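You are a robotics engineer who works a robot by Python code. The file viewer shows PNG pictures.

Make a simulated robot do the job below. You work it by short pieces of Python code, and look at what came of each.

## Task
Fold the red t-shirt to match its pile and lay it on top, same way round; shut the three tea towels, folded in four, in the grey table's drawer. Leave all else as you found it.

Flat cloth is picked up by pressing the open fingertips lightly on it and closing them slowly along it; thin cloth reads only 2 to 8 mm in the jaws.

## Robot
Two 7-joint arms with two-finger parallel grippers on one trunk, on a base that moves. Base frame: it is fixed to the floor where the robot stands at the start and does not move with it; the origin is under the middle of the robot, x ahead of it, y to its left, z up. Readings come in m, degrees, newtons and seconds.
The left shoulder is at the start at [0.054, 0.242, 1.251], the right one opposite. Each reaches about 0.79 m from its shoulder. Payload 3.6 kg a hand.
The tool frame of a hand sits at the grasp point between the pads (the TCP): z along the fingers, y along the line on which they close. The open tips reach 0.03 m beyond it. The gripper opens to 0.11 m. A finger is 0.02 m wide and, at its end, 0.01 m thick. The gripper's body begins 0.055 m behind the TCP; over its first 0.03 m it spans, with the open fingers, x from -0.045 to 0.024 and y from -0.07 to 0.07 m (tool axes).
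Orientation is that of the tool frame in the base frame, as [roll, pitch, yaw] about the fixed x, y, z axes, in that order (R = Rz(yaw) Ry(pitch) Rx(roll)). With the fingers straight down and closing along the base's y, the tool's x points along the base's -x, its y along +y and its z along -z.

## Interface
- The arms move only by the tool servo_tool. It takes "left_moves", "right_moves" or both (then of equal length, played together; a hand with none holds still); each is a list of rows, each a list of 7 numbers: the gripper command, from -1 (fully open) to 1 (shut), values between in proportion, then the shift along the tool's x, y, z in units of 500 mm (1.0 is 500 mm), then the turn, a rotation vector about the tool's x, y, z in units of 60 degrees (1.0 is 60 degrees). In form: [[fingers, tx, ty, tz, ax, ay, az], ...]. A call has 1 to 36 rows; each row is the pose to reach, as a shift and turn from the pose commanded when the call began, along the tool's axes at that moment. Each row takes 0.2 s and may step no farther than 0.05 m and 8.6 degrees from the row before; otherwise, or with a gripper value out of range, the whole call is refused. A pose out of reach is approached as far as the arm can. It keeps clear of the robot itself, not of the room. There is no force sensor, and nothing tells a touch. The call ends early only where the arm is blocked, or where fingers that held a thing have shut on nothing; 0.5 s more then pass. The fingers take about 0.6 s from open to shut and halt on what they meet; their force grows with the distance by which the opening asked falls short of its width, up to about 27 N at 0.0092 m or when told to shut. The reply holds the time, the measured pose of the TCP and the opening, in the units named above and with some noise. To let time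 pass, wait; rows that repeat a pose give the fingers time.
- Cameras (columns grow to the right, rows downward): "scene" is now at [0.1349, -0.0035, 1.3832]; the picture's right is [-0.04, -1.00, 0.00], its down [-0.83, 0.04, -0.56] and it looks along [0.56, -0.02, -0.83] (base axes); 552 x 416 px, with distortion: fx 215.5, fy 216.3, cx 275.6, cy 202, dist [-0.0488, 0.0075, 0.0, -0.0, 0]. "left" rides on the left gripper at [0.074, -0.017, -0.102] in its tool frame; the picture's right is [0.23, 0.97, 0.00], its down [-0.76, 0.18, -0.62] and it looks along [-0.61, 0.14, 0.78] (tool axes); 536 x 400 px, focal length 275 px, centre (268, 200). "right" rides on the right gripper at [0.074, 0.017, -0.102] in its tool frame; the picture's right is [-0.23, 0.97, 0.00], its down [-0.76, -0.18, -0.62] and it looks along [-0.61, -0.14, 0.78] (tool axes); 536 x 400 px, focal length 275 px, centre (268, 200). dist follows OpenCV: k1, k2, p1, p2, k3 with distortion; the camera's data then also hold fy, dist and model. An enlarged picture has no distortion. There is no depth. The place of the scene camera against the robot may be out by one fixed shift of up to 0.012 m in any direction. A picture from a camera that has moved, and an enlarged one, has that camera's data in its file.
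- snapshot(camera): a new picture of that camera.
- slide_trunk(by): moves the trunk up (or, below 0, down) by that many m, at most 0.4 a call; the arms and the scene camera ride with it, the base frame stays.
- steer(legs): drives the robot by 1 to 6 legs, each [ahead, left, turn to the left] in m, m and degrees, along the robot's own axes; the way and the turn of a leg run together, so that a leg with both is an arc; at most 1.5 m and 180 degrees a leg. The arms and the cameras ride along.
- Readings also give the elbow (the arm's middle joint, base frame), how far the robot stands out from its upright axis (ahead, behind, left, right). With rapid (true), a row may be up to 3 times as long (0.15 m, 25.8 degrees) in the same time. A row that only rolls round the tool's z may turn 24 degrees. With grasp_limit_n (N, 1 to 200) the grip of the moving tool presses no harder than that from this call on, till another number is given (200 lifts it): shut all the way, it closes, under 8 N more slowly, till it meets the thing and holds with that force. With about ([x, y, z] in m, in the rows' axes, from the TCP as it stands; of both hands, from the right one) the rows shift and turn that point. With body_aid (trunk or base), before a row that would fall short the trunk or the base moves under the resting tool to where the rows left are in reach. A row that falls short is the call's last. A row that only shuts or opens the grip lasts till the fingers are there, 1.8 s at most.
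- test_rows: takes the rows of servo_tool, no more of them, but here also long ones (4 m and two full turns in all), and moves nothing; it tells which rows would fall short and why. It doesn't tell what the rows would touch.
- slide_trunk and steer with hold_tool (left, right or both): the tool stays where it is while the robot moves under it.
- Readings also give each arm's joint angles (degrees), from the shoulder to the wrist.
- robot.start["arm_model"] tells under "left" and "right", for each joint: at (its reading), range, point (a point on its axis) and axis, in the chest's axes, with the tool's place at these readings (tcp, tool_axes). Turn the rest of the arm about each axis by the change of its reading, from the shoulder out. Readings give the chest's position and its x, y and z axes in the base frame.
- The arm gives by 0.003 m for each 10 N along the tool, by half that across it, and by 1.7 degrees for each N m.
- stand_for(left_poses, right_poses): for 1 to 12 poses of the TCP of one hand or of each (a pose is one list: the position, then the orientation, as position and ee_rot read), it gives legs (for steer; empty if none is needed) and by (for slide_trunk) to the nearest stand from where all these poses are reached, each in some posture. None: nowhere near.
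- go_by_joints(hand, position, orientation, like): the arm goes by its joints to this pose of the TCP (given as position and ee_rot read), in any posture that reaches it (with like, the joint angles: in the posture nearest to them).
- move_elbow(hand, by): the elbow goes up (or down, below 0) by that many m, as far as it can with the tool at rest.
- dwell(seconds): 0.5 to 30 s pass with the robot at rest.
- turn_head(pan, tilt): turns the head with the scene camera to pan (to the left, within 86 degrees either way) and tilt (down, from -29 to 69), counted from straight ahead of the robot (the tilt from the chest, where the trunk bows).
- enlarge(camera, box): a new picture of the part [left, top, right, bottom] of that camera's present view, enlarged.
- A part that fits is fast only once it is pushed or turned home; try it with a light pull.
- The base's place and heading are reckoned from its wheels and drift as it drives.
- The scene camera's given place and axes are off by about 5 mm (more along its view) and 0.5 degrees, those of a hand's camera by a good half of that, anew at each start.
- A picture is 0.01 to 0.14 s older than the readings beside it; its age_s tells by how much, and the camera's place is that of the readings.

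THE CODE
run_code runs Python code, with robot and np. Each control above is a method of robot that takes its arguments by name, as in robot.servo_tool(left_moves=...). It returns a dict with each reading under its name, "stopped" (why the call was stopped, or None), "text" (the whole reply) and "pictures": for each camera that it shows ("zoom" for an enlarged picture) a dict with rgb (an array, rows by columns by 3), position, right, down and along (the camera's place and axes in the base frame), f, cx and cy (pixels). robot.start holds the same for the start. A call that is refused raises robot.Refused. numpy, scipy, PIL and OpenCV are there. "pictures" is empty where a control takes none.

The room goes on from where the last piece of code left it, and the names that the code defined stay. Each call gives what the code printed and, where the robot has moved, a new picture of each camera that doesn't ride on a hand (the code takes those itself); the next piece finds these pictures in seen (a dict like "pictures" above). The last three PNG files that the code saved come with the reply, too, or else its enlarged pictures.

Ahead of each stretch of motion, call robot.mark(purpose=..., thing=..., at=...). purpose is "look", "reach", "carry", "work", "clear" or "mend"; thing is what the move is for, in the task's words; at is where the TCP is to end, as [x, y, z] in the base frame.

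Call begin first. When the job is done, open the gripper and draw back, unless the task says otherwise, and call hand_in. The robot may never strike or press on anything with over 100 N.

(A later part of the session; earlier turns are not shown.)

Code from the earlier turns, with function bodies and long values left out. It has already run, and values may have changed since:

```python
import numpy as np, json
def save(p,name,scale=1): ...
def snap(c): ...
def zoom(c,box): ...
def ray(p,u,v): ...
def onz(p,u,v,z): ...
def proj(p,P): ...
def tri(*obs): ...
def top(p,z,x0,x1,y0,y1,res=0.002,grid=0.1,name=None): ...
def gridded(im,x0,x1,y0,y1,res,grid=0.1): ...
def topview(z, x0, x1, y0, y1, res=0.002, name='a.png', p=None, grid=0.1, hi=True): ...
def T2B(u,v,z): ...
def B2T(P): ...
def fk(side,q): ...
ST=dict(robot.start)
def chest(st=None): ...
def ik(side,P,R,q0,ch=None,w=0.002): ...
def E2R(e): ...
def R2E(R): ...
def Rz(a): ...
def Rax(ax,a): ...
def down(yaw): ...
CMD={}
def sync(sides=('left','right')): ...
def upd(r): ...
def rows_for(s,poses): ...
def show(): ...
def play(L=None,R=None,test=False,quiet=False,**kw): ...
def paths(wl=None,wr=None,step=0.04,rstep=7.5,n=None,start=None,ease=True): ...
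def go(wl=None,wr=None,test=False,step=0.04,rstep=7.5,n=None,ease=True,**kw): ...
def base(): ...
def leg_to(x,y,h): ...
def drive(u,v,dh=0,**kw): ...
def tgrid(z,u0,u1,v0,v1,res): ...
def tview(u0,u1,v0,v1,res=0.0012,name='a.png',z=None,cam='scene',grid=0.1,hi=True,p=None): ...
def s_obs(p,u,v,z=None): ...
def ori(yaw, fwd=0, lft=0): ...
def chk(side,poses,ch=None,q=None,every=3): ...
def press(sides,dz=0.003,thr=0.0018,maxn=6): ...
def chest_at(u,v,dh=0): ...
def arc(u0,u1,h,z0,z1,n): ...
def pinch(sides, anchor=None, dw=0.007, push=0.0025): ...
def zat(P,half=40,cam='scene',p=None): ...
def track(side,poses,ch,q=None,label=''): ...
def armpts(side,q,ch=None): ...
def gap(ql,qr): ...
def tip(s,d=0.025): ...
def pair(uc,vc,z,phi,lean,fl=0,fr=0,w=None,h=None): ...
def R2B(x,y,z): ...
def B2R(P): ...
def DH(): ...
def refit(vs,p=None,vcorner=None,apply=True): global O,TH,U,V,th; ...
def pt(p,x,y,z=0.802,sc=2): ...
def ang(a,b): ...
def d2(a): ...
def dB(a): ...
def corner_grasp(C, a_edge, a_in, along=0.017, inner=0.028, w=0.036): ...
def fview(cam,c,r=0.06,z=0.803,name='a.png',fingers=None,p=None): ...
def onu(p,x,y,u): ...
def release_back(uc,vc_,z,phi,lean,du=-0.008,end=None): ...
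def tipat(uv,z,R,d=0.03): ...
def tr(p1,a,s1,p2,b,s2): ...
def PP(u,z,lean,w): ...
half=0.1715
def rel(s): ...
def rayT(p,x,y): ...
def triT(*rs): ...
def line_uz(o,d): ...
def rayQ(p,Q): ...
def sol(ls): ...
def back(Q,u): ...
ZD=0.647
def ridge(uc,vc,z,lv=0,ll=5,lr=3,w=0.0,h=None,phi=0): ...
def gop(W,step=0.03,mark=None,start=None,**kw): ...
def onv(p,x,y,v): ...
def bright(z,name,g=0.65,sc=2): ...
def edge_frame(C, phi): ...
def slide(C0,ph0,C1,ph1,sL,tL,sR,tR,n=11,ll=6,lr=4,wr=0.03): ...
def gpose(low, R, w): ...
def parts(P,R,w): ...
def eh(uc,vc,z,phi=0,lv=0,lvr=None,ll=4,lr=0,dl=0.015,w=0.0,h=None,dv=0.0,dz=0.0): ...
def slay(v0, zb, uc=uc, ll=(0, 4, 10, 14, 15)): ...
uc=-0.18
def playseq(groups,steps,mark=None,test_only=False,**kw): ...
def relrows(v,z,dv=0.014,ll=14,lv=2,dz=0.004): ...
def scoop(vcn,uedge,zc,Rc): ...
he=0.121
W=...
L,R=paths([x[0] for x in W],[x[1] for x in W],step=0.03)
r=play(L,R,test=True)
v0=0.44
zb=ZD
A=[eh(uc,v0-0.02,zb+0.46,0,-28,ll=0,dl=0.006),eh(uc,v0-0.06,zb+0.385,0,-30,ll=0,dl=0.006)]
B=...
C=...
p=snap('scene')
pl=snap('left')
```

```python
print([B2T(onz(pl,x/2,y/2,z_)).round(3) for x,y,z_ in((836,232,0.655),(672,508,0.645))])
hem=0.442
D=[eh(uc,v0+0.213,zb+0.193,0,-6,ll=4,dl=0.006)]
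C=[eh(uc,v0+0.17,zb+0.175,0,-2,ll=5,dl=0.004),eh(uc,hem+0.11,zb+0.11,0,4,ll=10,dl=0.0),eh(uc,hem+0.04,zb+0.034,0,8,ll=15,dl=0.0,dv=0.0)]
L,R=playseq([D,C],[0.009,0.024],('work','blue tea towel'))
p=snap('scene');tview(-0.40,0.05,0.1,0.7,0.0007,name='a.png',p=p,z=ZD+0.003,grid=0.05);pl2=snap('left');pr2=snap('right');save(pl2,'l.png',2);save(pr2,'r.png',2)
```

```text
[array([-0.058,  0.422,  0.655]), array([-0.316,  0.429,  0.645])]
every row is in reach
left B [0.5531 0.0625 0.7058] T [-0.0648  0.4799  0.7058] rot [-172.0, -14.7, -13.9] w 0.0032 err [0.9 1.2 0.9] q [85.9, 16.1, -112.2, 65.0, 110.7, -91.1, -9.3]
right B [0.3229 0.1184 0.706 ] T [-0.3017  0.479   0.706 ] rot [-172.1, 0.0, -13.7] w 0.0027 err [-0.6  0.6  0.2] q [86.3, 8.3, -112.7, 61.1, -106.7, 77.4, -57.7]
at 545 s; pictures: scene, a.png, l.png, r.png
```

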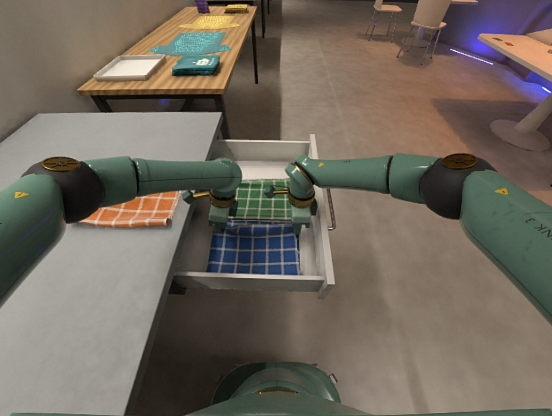

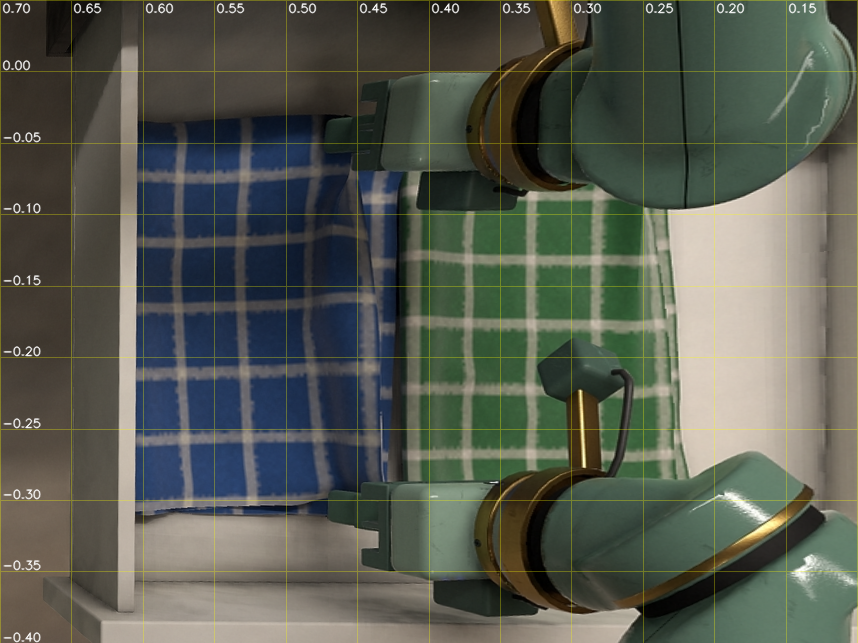

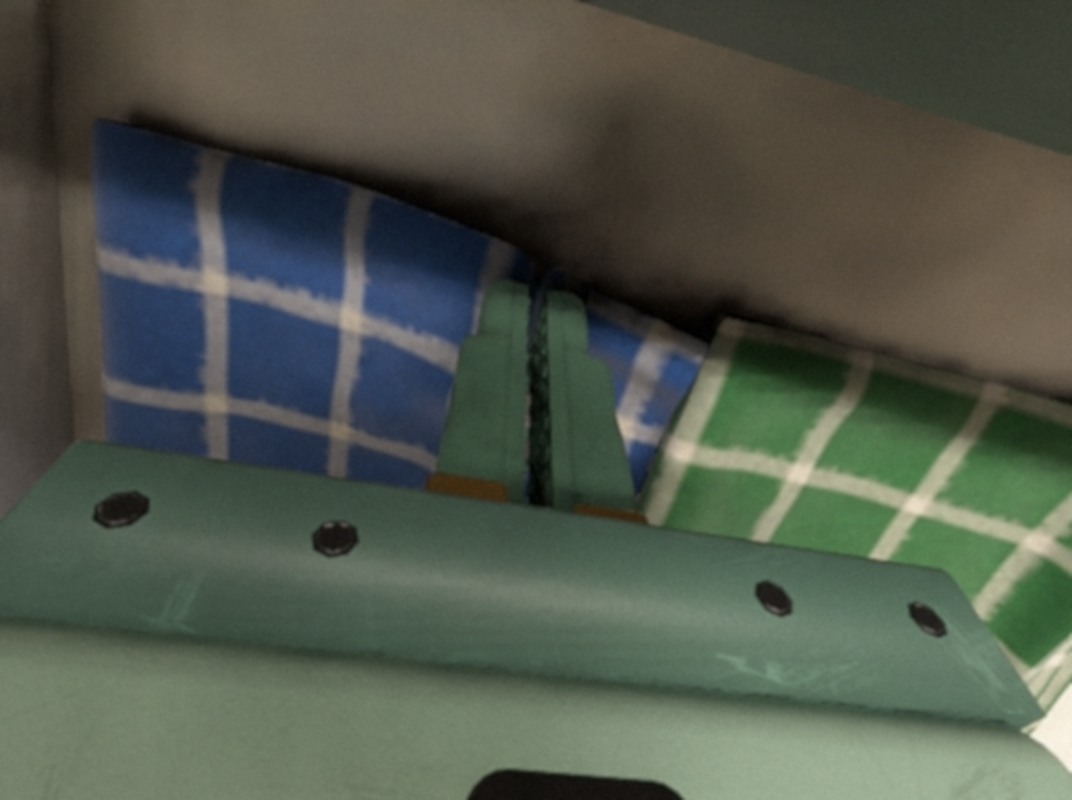

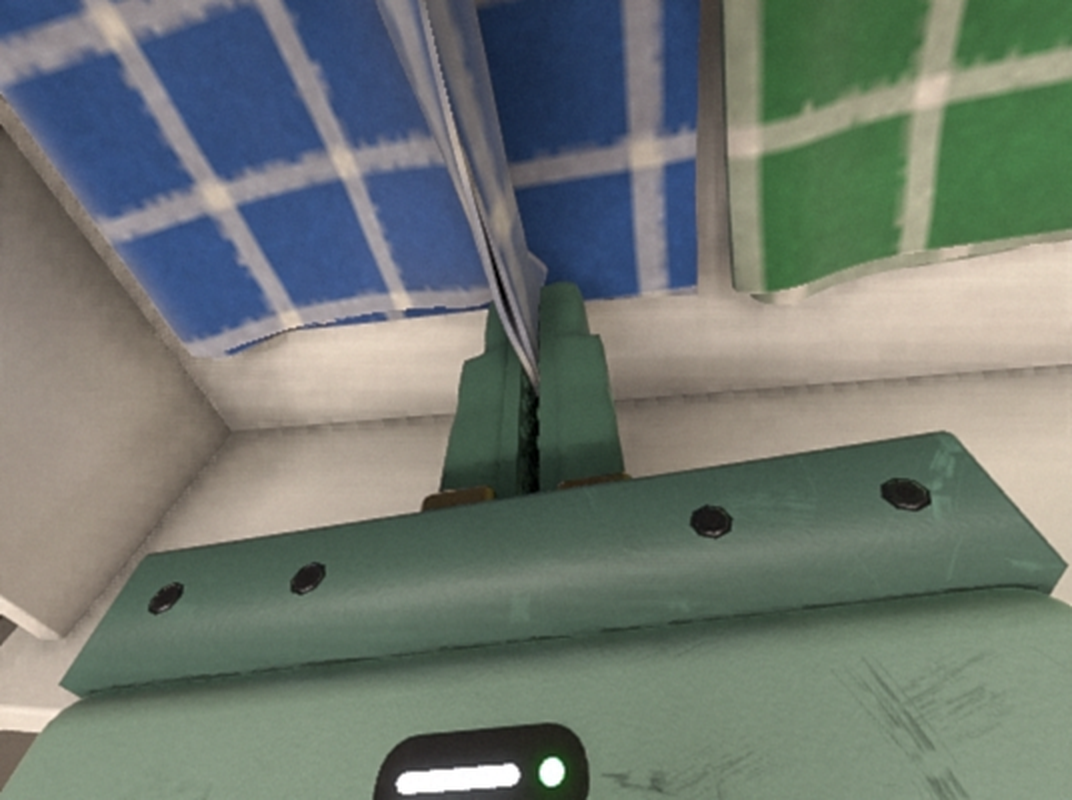

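```python
hl=B2T(onz(pl2,708/2,348/2,0.646));hrr=B2T(onz(pr2,697/2,290/2,0.644));print(hl.round(4),hrr.round(4),'fold',B2T(onz(pl2,96/2,120/2,0.655)).round(3),B2T(onz(pr2,192/2,355/2,0.655)).round(3))
print([B2T(tip(s,0.03)).round(4) for s in('left','right')])
vt=hrr[1]+0.033;dv=float(np.clip(hl[1]+0.036-vt,-0.01,0.01));print(vt,dv)
uc=-0.183
L0,R0=relrows(vt,0.666,dv=dv,ll=16,lv=8,dz=0.005)
st={'left':list(L0[-1]),'right':list(R0[-1])}
L1,R1=paths([(T2B(-0.075,0.47,0.84),ori(0,8),0.034),(T2B(-0.02,0.50,0.95),ori(0,4),0.034)],[(T2B(-0.297,0.465,0.84),ori(0,0),0.03),(T2B(-0.33,0.52,0.95),ori(0,0),0.03)],start=st)
L,R=L0+L1,R0+R1
r=play(L,R,test=True)
if 'every row' in r['text'] and abs(vt-0.47)<0.012:
    robot.mark(purpose='clear',thing='blue tea towel',at=[float(x) for x in R[-1][0]])
    play(L,R)
p=snap('scene');save(p,'s.png',2);tview(-0.40,0.05,0.1,0.7,0.0007,name='a.png',p=p,z=0.65,grid=0.05);save(snap('left'),'l.png',2)
```

```text
[-0.061   0.4268  0.646 ] [-0.3201  0.4376  0.644 ] fold [-0.043  0.623  0.655] [-0.313  0.623  0.655]
[array([-0.0577,  0.4827,  0.6762]), array([-0.301 ,  0.4827,  0.676 ])]
0.4705804903759264 -0.007771741851743175
every row is in reach
left B [0.6023 0.0719 0.9501] T [-0.0193  0.5009  0.9501] rot [179.7, -3.9, -13.8] w 0.0344 err [0.9 0.7 0.1] q [116.4, 42.0, -107.6, 102.7, 127.8, -100.5, -1.7]
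right B [0.3047 0.1652 0.9509] T [-0.3306  0.5201  0.9509] rot [179.9, -0.1, -13.9] w 0.0308 err [-0.6  0.2  0.9] q [117.3, 26.5, -107.2, 102.8, -105.9, 92.1, -43.3]
at 548 s; pictures: scene, s.png, a.png, l.png
```

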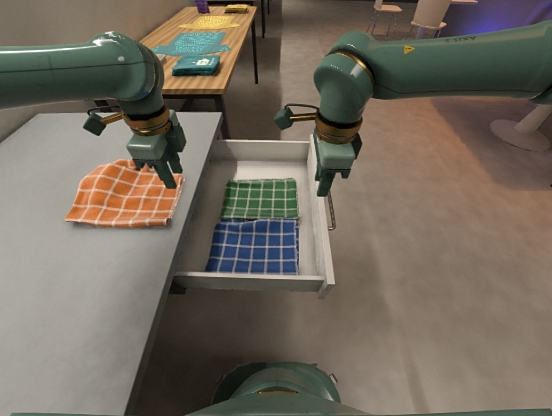

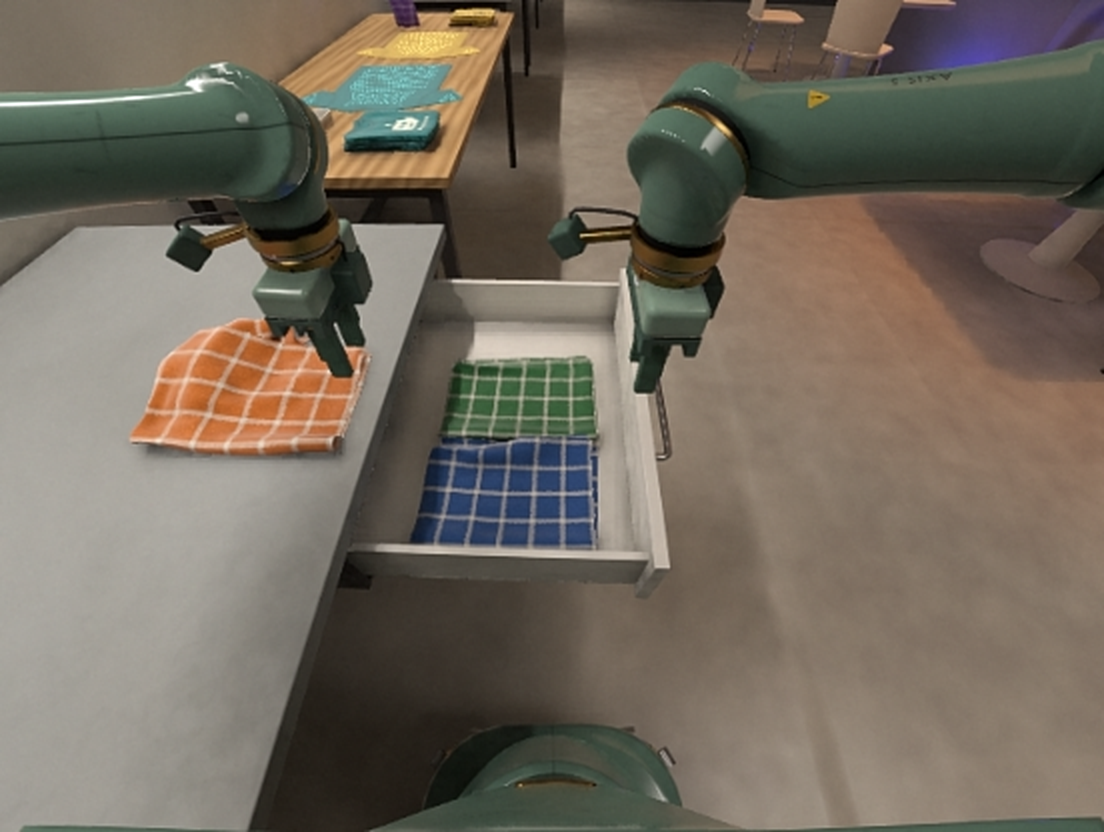

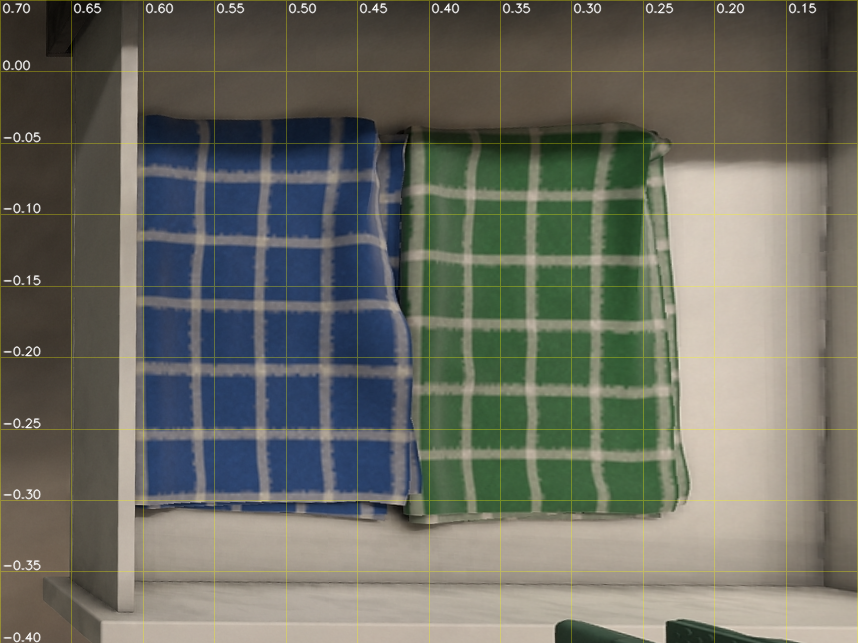

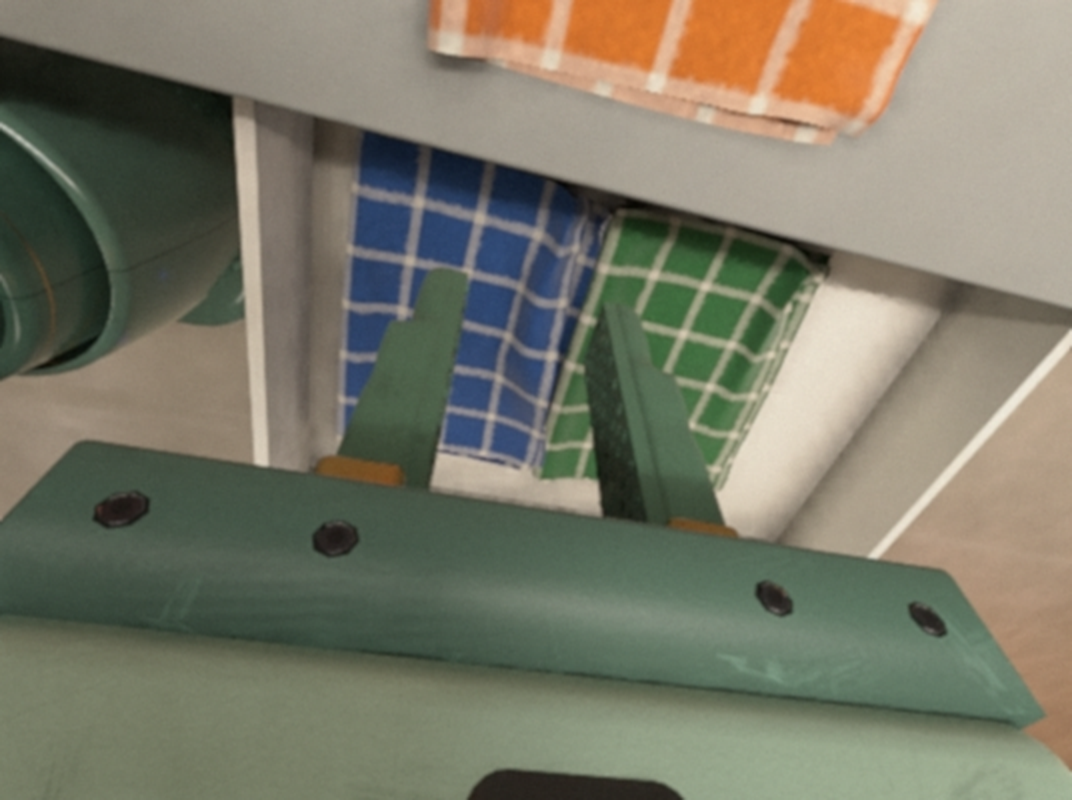

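```python
bright(zoom('scene',[200,200,310,280]),'b.png',0.75);bright(zoom('left',[250,85,340,165]),'l.png',0.7)
zo=zoom('scene',[150,160,200,200]);save(zo,'o.png',2)
```

```text
at 548 s; pictures: b.png, l.png, o.png
```

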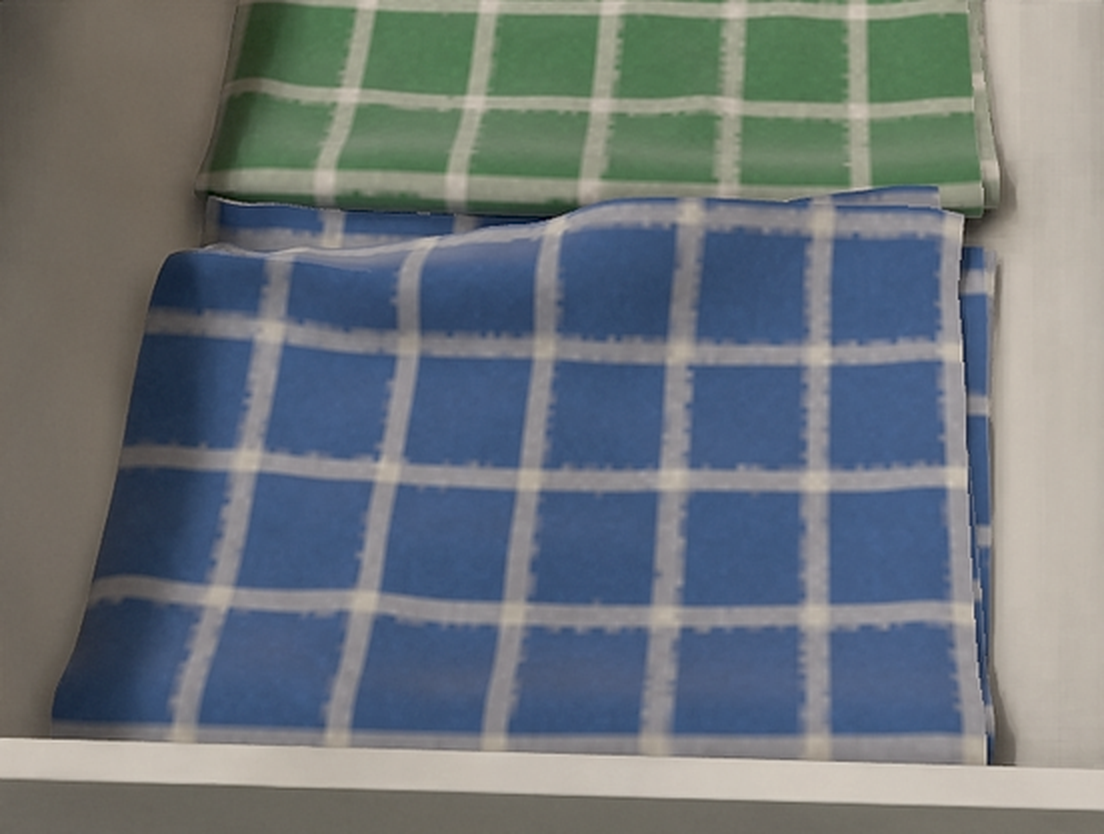

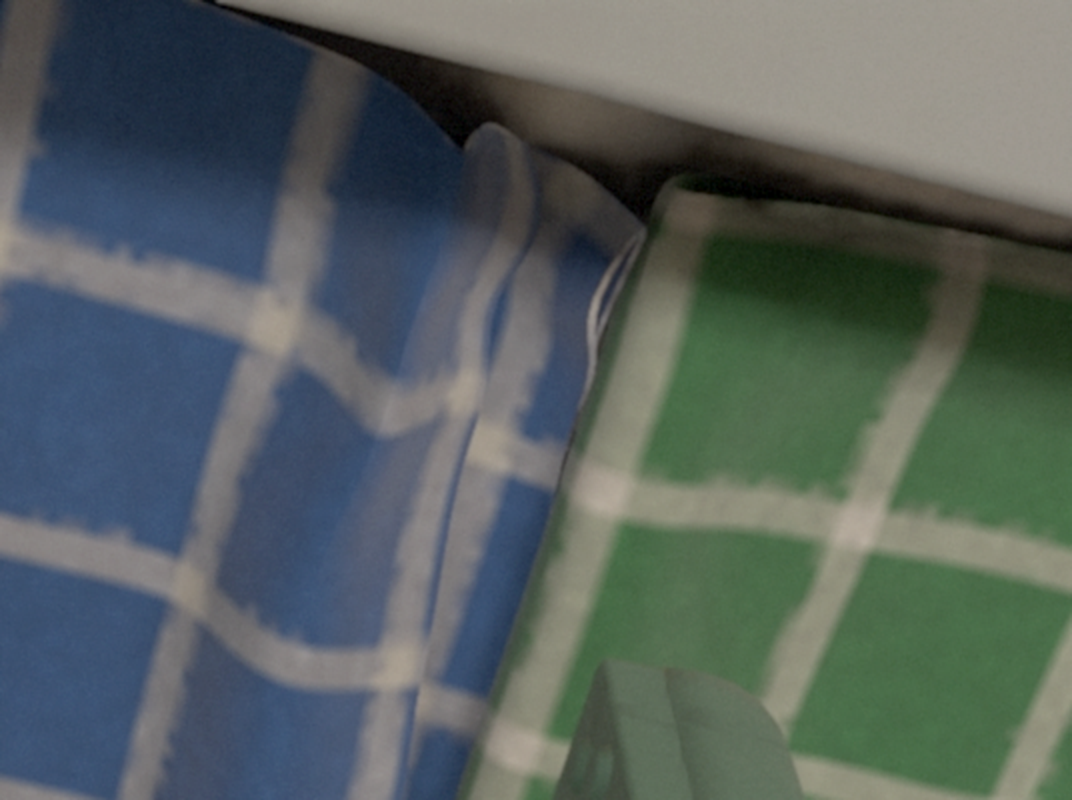

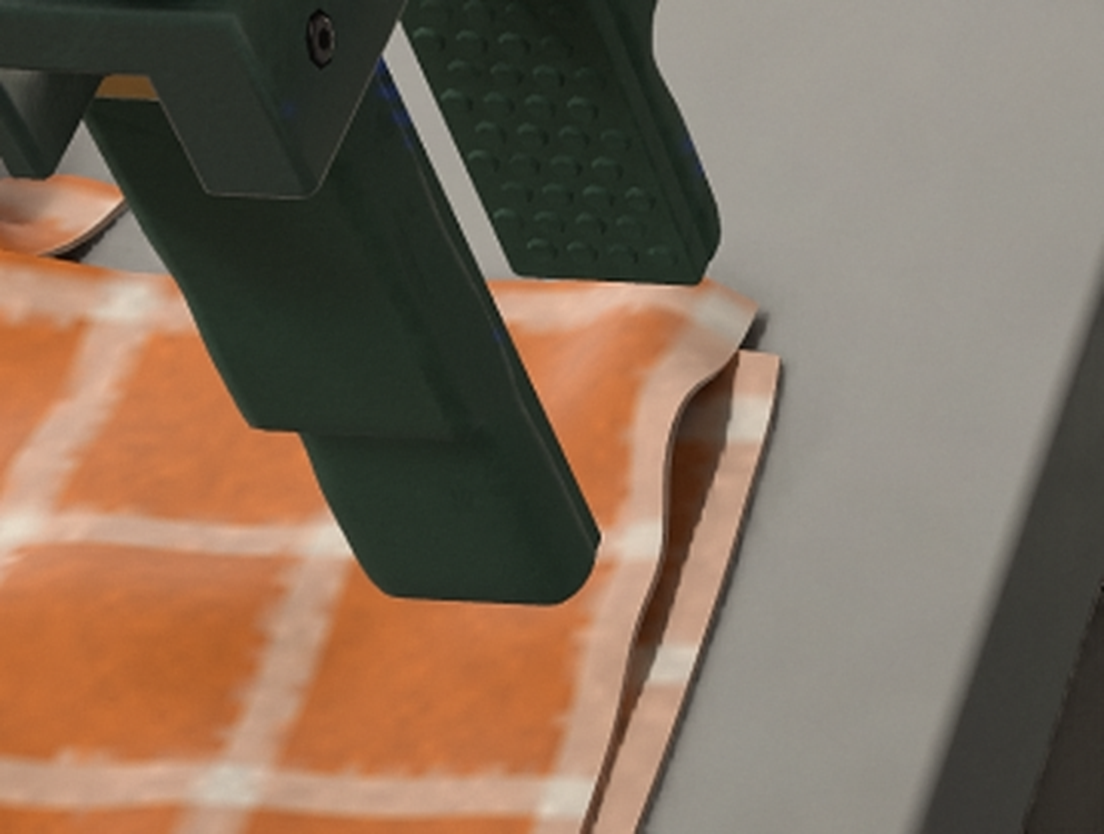

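```python
tview(-0.03,0.42,0.15,0.65,0.0006,name='a.png',grid=0.05);zl=zoom('left',[380,0,490,82]);save(zl,'l.png',2)
```

```text
at 548 s; pictures: a.png, l.png
```

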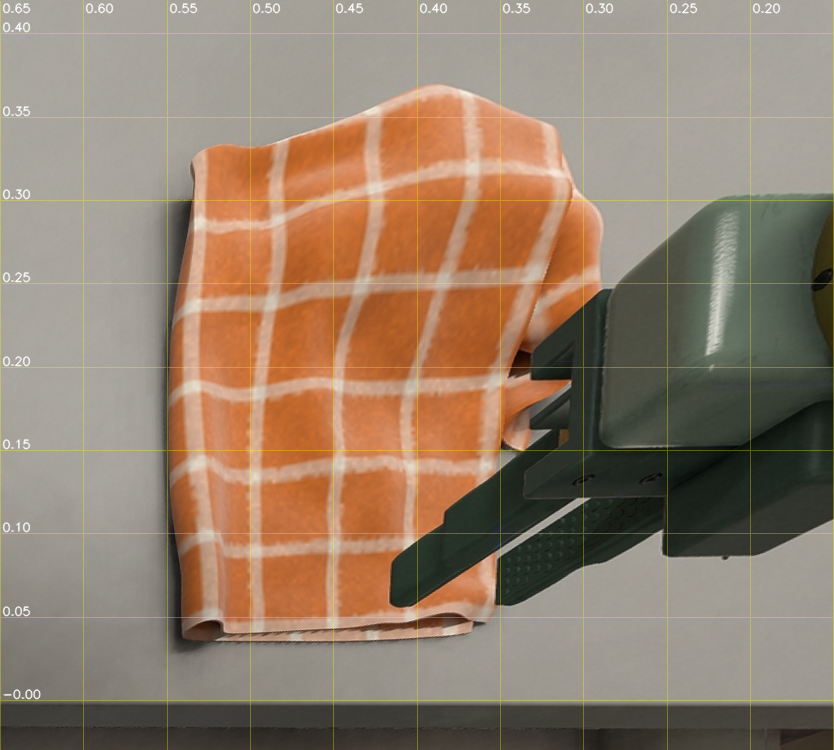

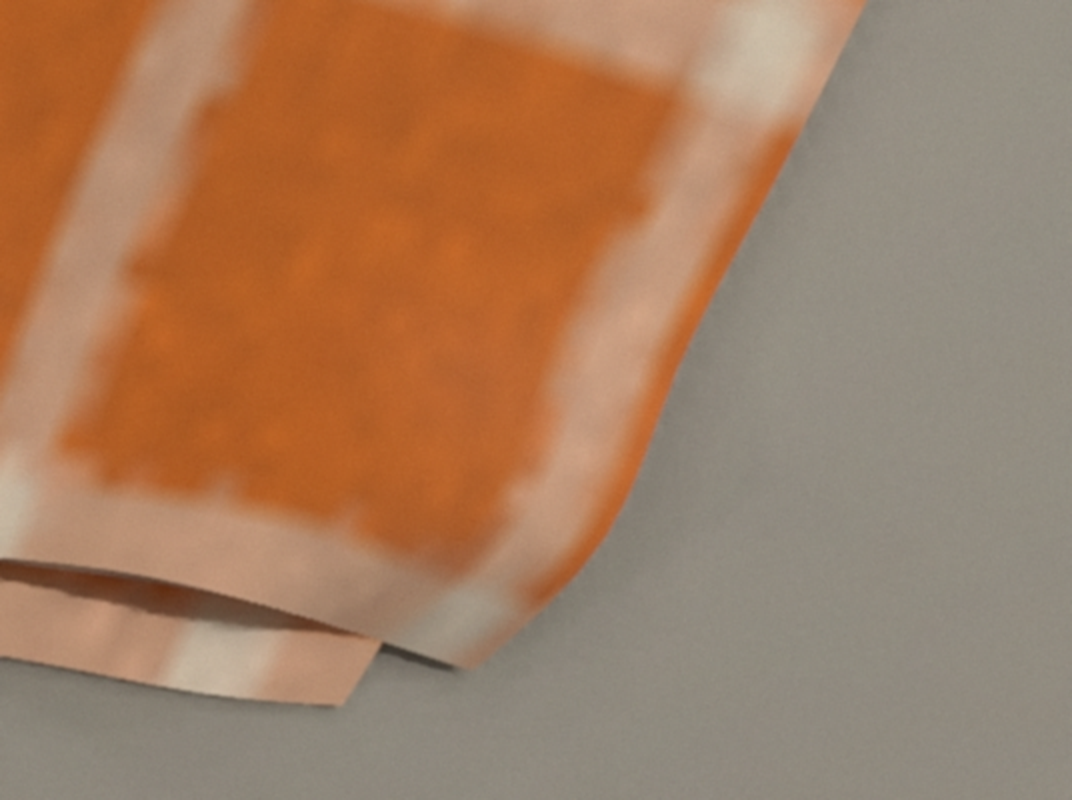

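```python
robot.mark(purpose='mend',thing='orange tea towel',at=[float(x) for x in T2B(0.065,0.362,0.83)])
drive(-0.24,0.90,-58)
p=snap('scene');refit([0.03,0.08,0.15,0.2,0.25,0.3,0.35,0.4,0.45,0.5,0.55,0.6,0.65,0.7,0.75,0.8,0.85],p)
RA=ori(-90,0)
wl=[(T2B(0.16,0.48,0.93),ori(-35,2),0.032),(T2B(0.065,0.366,0.885),RA,0.032)]
wr=[(T2B(-0.14,0.40,0.95),ori(55,0),0.032),(T2B(-0.19,0.37,0.94),ori(75,0),0.032)]
L,R=paths(wl,wr,step=0.035)
r=play(L,R,test=True);ql=chk('left',L,every=6);qr=chk('right',R,every=6);print(gap(ql,qr))
if 'every row' in r['text']: play(L,R)
fview('left',(0.06,0.37),0.06,z=0.805,name='l.png');save(snap('scene'),'s.png',2)
```

```text
leg [ 1.0600e-01 -2.5000e-02  3.0726e+01] stopped None base T [-0.244  0.901  0.   ] dh -57.5
edge fit: u0 0.0001, turn 0.24 deg, n 11/17, res 0.0002
every row is in reach
left 0 [0.22 0.58 0.95] [ 116.   41. -107.  102.  128. -101.   -4.] 0.0 0.0
left 6 [0.19 0.52 0.94] [ 108.   31.  -98.   91.  126. -104.  -42.] 0.0 0.0
left 12 [0.13 0.44 0.92] [  99.   14.  -90.   72.  121. -108.  -84.] 0.0 0.0
left 18 [0.06 0.37 0.88] [  94.  -11.  -84.   34.  113. -106. -133.] 0.0 0.0
right 0 [-0.06  0.44  0.95] [ 117.   27. -108.  103. -106.   92.  -44.] 0.0 0.0
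right 6 [-0.11  0.41  0.95] [ 120.   37. -111.  109. -106.   91.  -63.] 0.0 0.0
right 12 [-0.16  0.39  0.95] [ 123.   45. -115.  112. -106.   90.  -84.] 0.0 0.0
right 18 [-0.19  0.37  0.94] [ 124.   50. -118.  112. -107.   89. -102.] 0.0 0.0
(np.float64(0.255), np.int64(39), np.int64(47))
left B [ 0.6504 -0.0792  0.8856] T [0.0651 0.3654 0.8856] rot [180.0, 0.0, -103.4] w 0.0314 err [-0.1 -0.6  0.6] q [93.0, -11.3, -80.9, 33.8, 110.9, -108.0, -132.8]
right B [ 0.4029 -0.0137  0.94  ] T [-0.1909  0.3708  0.94  ] rot [-180.0, 0.1, 61.1] w 0.0308 err [-0.7  1.  -0. ] q [123.9, 50.1, -117.8, 112.7, -107.2, 89.7, -101.1]
at 555 s; pictures: scene, l.png, s.png
```

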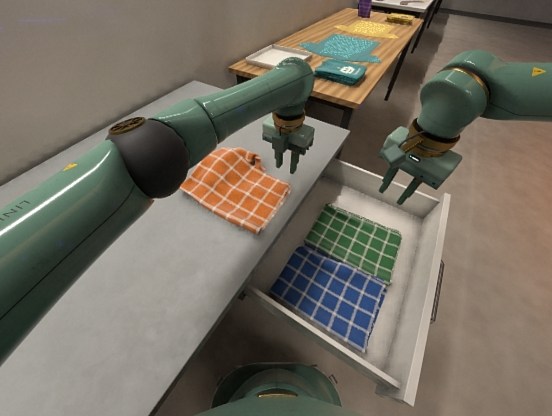

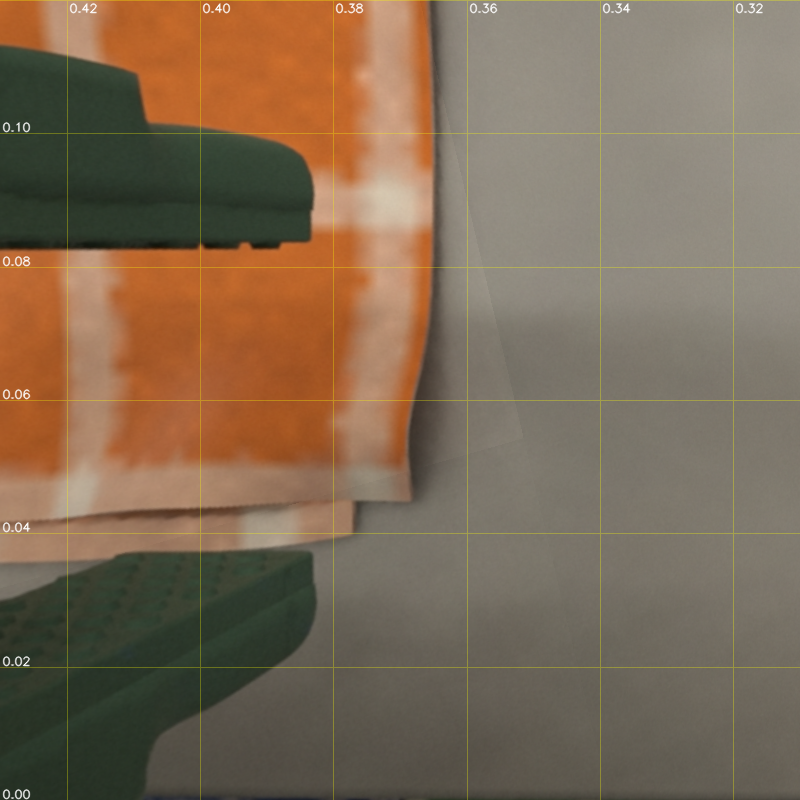

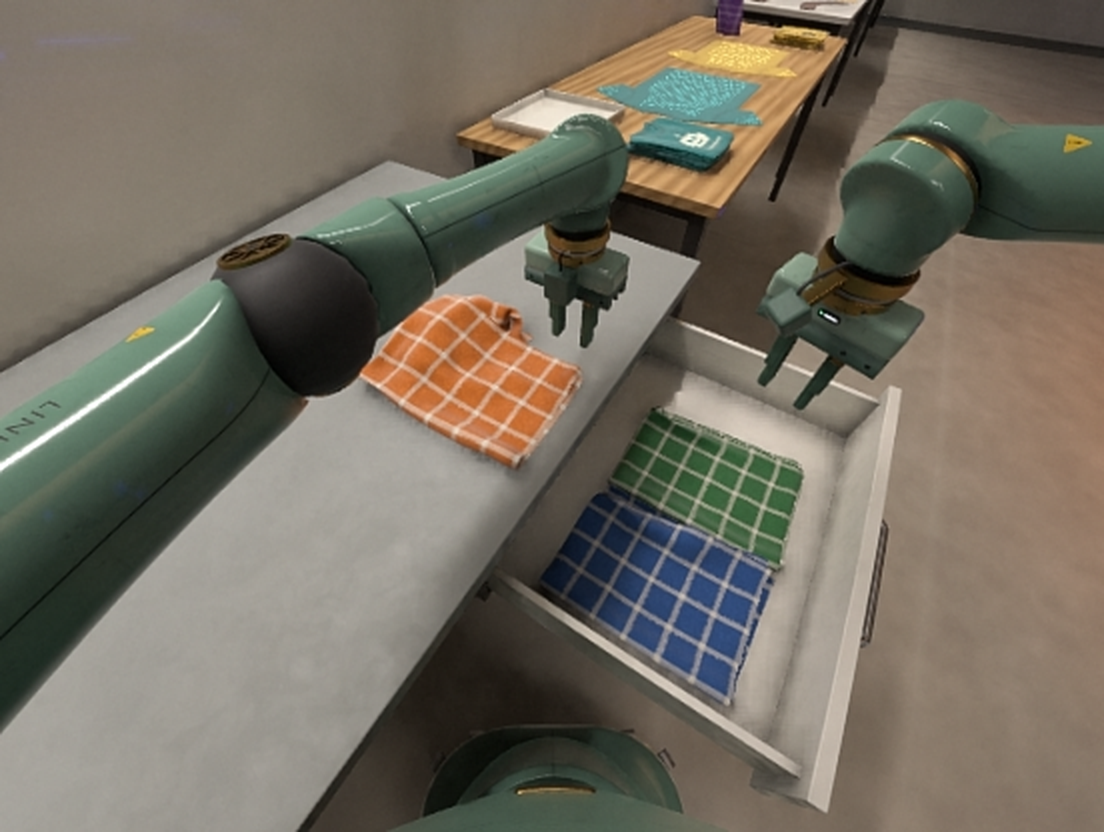

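```python
PA=T2B(0.0645,0.370,0.8285)
go([(PA+[0,0,0.014],RA,0.029),(PA,RA,0.029)],None,step=0.022)
if ST['left_position'][2]-PA[2]>0.001: pinch(['left'],push=0.003,dw=0.006)
save(snap('left'),'l.png',2);save(zat(T2B(0.06,0.38,0.81),35),'z.png',2)
```

```text
left B [ 0.6508 -0.0744  0.8315] T [0.0643 0.3702 0.8315] rot [-180.0, 0.0, -103.9] w 0.0283 err [-0.1  0.2  3. ] q [87.6, -12.6, -81.8, 30.3, 104.7, -101.1, -138.4]
right B [ 0.4028 -0.0132  0.9405] T [-0.1911  0.3712  0.9405] rot [-180.0, 0.1, 61.1] w 0.0308 err [-0.8  1.5  0.5] q [123.9, 50.1, -117.8, 112.6, -107.2, 89.7, -101.2]
left B [ 0.6502 -0.0746  0.8314] T [0.0638 0.3699 0.8314] rot [-179.6, -0.2, -103.6] w 0.0025 err [-0.7  0.   2.9] q [87.6, -12.3, -81.9, 31.2, 104.4, -101.1, -137.4]
right B [ 0.4027 -0.0134  0.9402] T [-0.1912  0.371   0.9402] rot [-180.0, 0.1, 61.1] w 0.0308 err [-0.9  1.3  0.2] q [123.9, 50.1, -117.8, 112.6, -107.2, 89.7, -101.2]
at 559 s; pictures: scene, l.png, z.png
```

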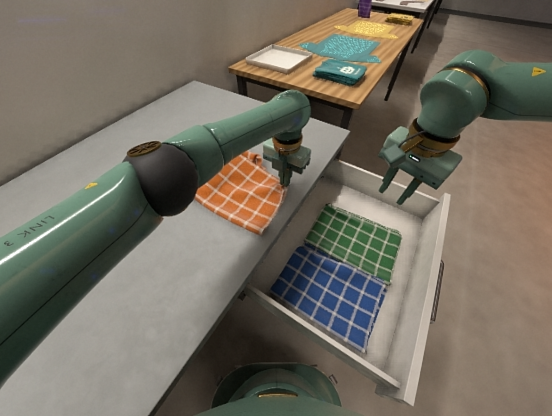

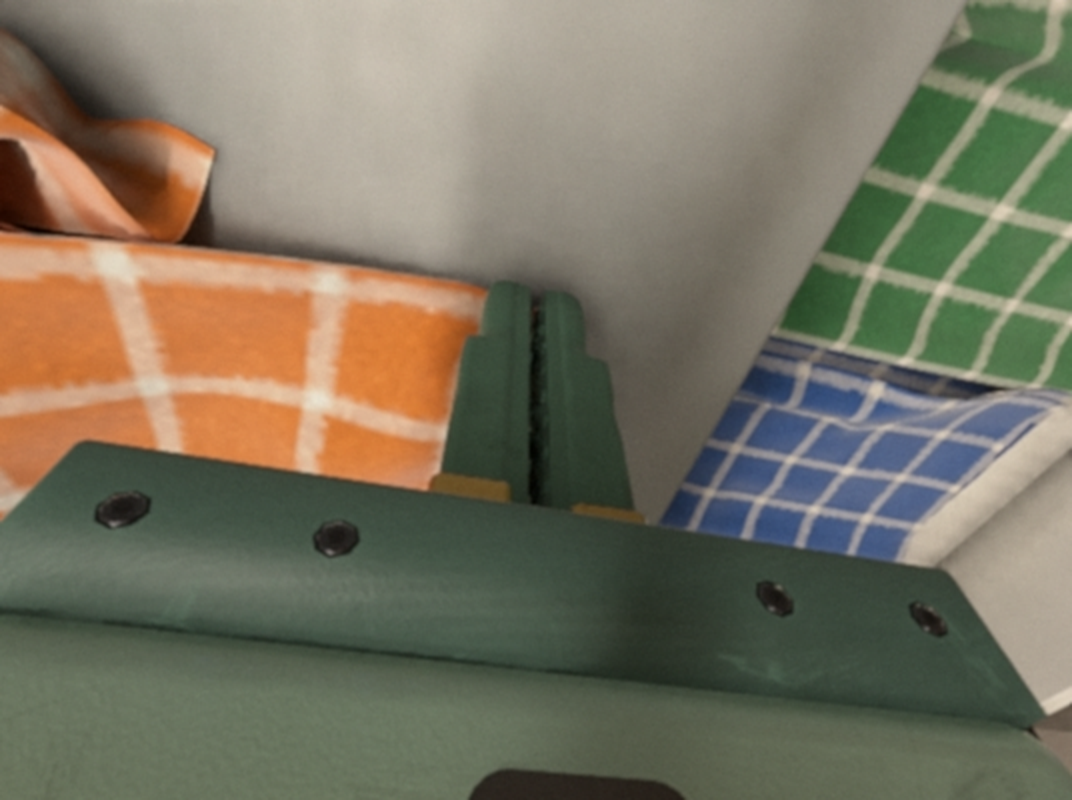

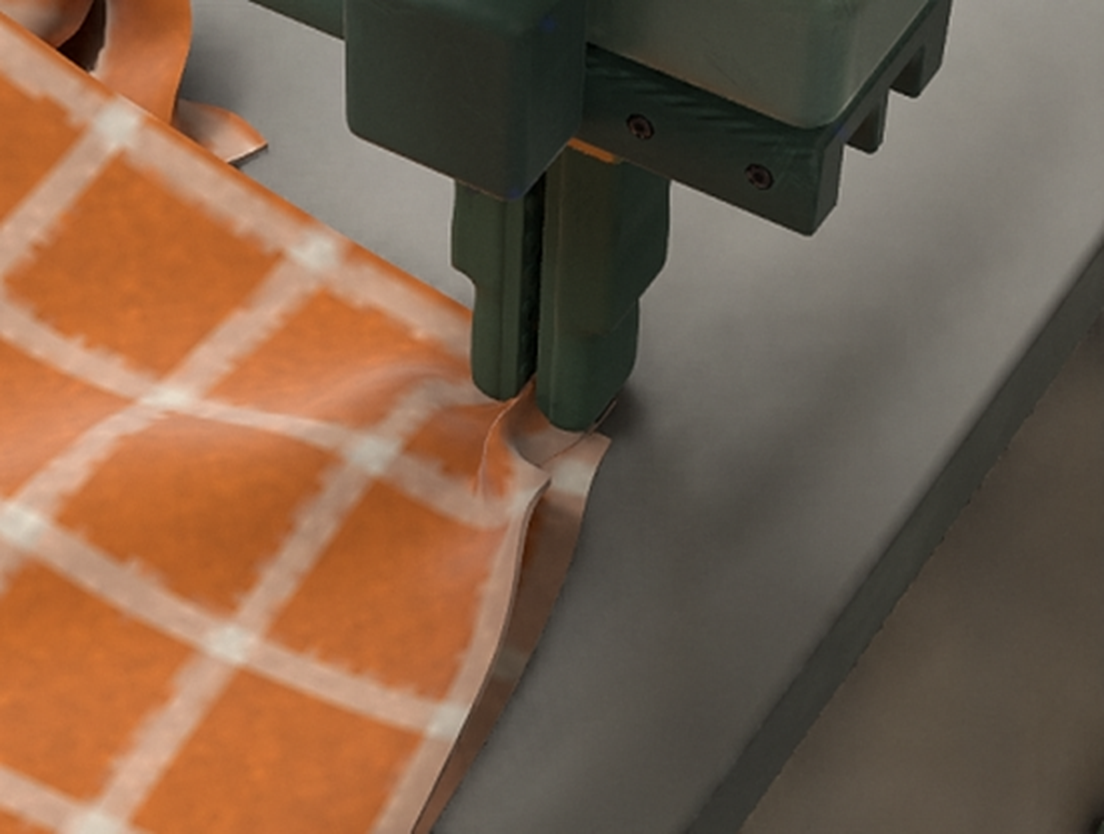

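```python
wl=[(T2B(0.07,0.39,0.885),ori(-75,0),0.0),(T2B(0.085,0.47,0.96),ori(-30,0),0.0),(T2B(0.10,0.56,0.98),ori(20,0),0.0),(T2B(0.11,0.64,0.955),ori(60,0),0.0),(T2B(0.115,0.685,0.915),ori(90,0),0.0)]
c=CMD['right']
wr=[(c[0],c[1],0.03),(c[0],c[1],0.03),(T2B(-0.16,0.37,0.94),ori(80,0),0.03),(T2B(-0.05,0.375,0.92),ori(87,0),0.03),(T2B(0.055,0.39,0.89),ori(90,0),0.03)]
L,R=paths(wl,wr,step=0.035,rstep=8)
r=play(L,R,test=True);ql=chk('left',L,every=6);qr=chk('right',R,every=6);print(gap(ql,qr))
if 'every row' in r['text']:
    robot.mark(purpose='mend',thing='orange tea towel',at=[float(x) for x in wl[-1][0]])
    play(L,R)
fview('right',(0.06,0.39),0.07,z=0.803,name='r.png');save(snap('scene'),'s.png',2);save(snap('left'),'l.png',2)
```

```text
every row is in reach
left 0 [0.07 0.37 0.84] [  88.  -10.  -82.   35.  106. -103. -132.] 0.0 0.0
left 6 [0.08 0.45 0.95] [ 103.   11.  -90.   75.  127. -110.  -65.] 0.0 0.0
left 12 [0.1  0.53 0.98] [ 115.   25. -100.  100.  133. -101.  -14.] 0.0 0.0
left 18 [0.11 0.62 0.96] [ 125.   38. -112.  122.  129.  -89.   33.] 0.0 0.0
left 24 [0.12 0.68 0.91] [ 126.   45. -123.  134.  115.  -80.   75.] 0.0 0.0
right 0 [-0.19  0.37  0.94] [ 124.   50. -118.  112. -107.   90. -102.] 0.0 0.0
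right 6 [-0.19  0.37  0.94] [ 124.   50. -118.  112. -107.   90. -102.] 0.0 0.0
right 12 [-0.17  0.37  0.94] [ 123.   47. -117.  110. -106.   89. -104.] 0.0 0.0
right 18 [-0.08  0.37  0.93] [ 117.   30. -114.   95. -103.   87. -109.] 0.0 0.0
right 24 [0.05 0.39 0.89] [ 108.    4. -112.   62. -100.   88. -119.] 0.0 0.0
(np.float64(0.301), np.int64(35), np.int64(30))
left B [0.7745 0.2193 0.9153] T [0.1153 0.6848 0.9153] rot [-179.9, 0.0, 76.3] w 0.0025 err [ 0.3 -0.3  0.3] q [127.3, 44.8, -123.5, 134.7, 115.5, -79.3, 74.3]
right B [ 0.6471 -0.0515  0.8901] T [0.0553 0.3916 0.8901] rot [-179.8, -0.2, 76.5] w 0.0308 err [0.7 1.4 0.1] q [107.9, 4.1, -111.8, 62.5, -100.0, 88.6, -119.1]
at 564 s; pictures: scene, r.png, s.png, l.png
```

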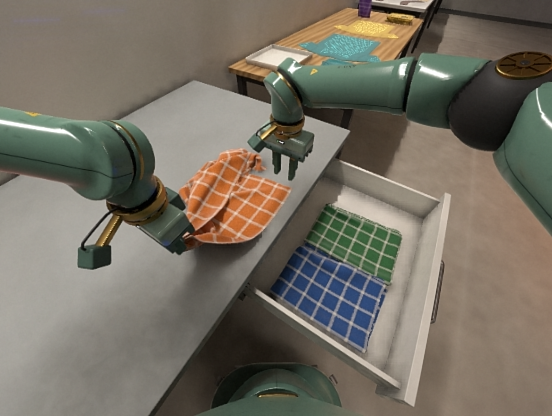

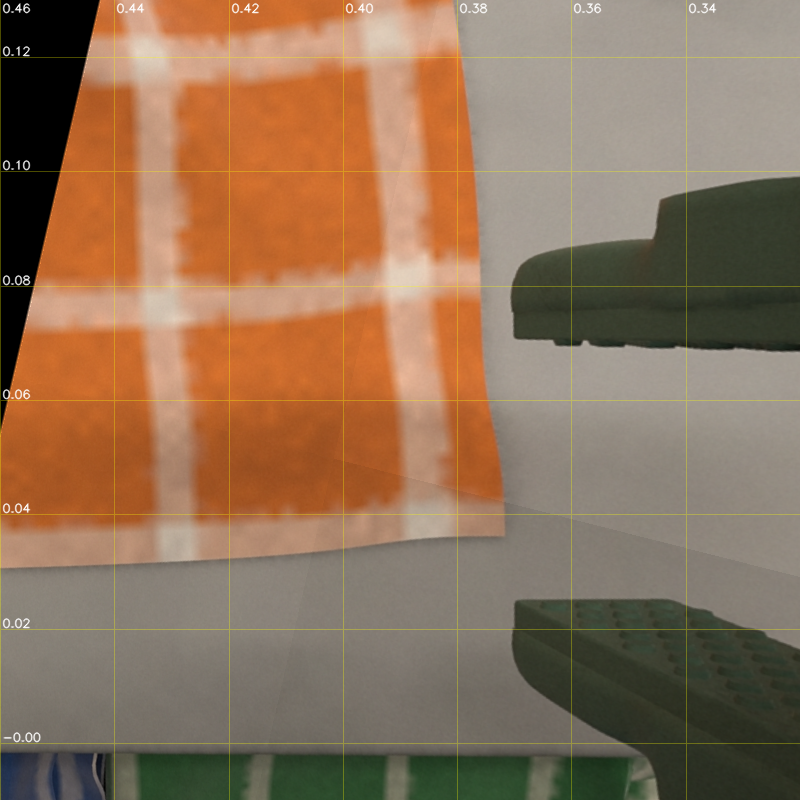

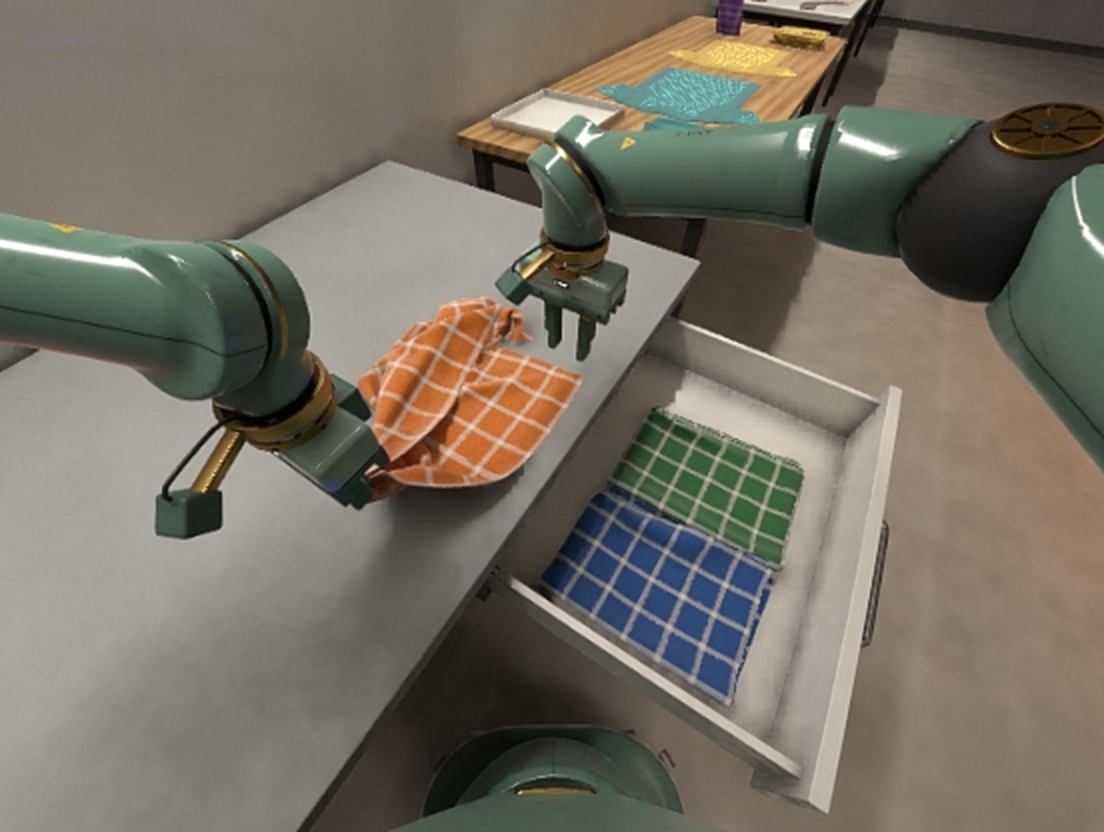

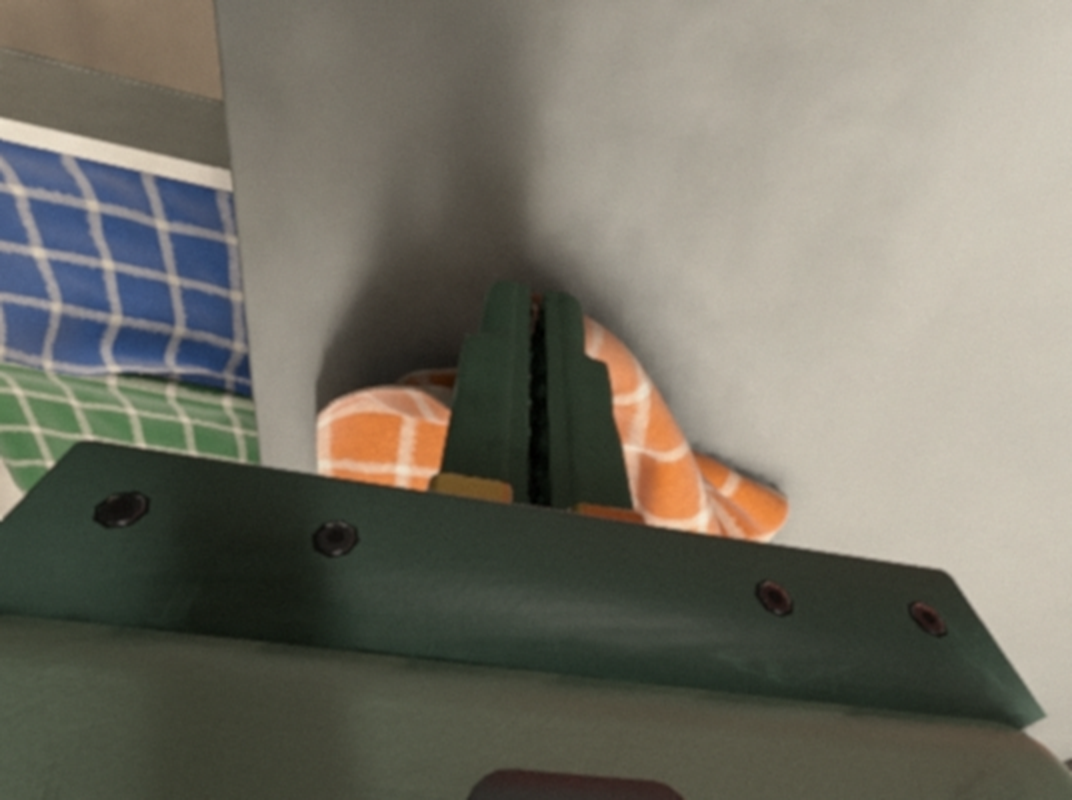

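```python
show();print(half,he)
tview(-0.1,0.7,0.1,1.0,0.001,'a.png')
fview('right',(0.056,0.388),0.07,name='b.png',fingers=[((0.056,0.388),0,0.03)])
save(snap('scene'),'c.png',2)
```

```text
left B [0.7745 0.2193 0.9153] T [0.1153 0.6848 0.9153] rot [-179.9, 0.0, 76.3] w 0.0025 err [ 0.3 -0.3  0.3] q [127.3, 44.8, -123.5, 134.7, 115.5, -79.3, 74.3]
right B [ 0.6471 -0.0515  0.8901] T [0.0553 0.3916 0.8901] rot [-179.8, -0.2, 76.5] w 0.0308 err [0.7 1.4 0.1] q [107.9, 4.1, -111.8, 62.5, -100.0, 88.6, -119.1]
0.1715 0.121
at 564 s; pictures: a.png, b.png, c.png
```

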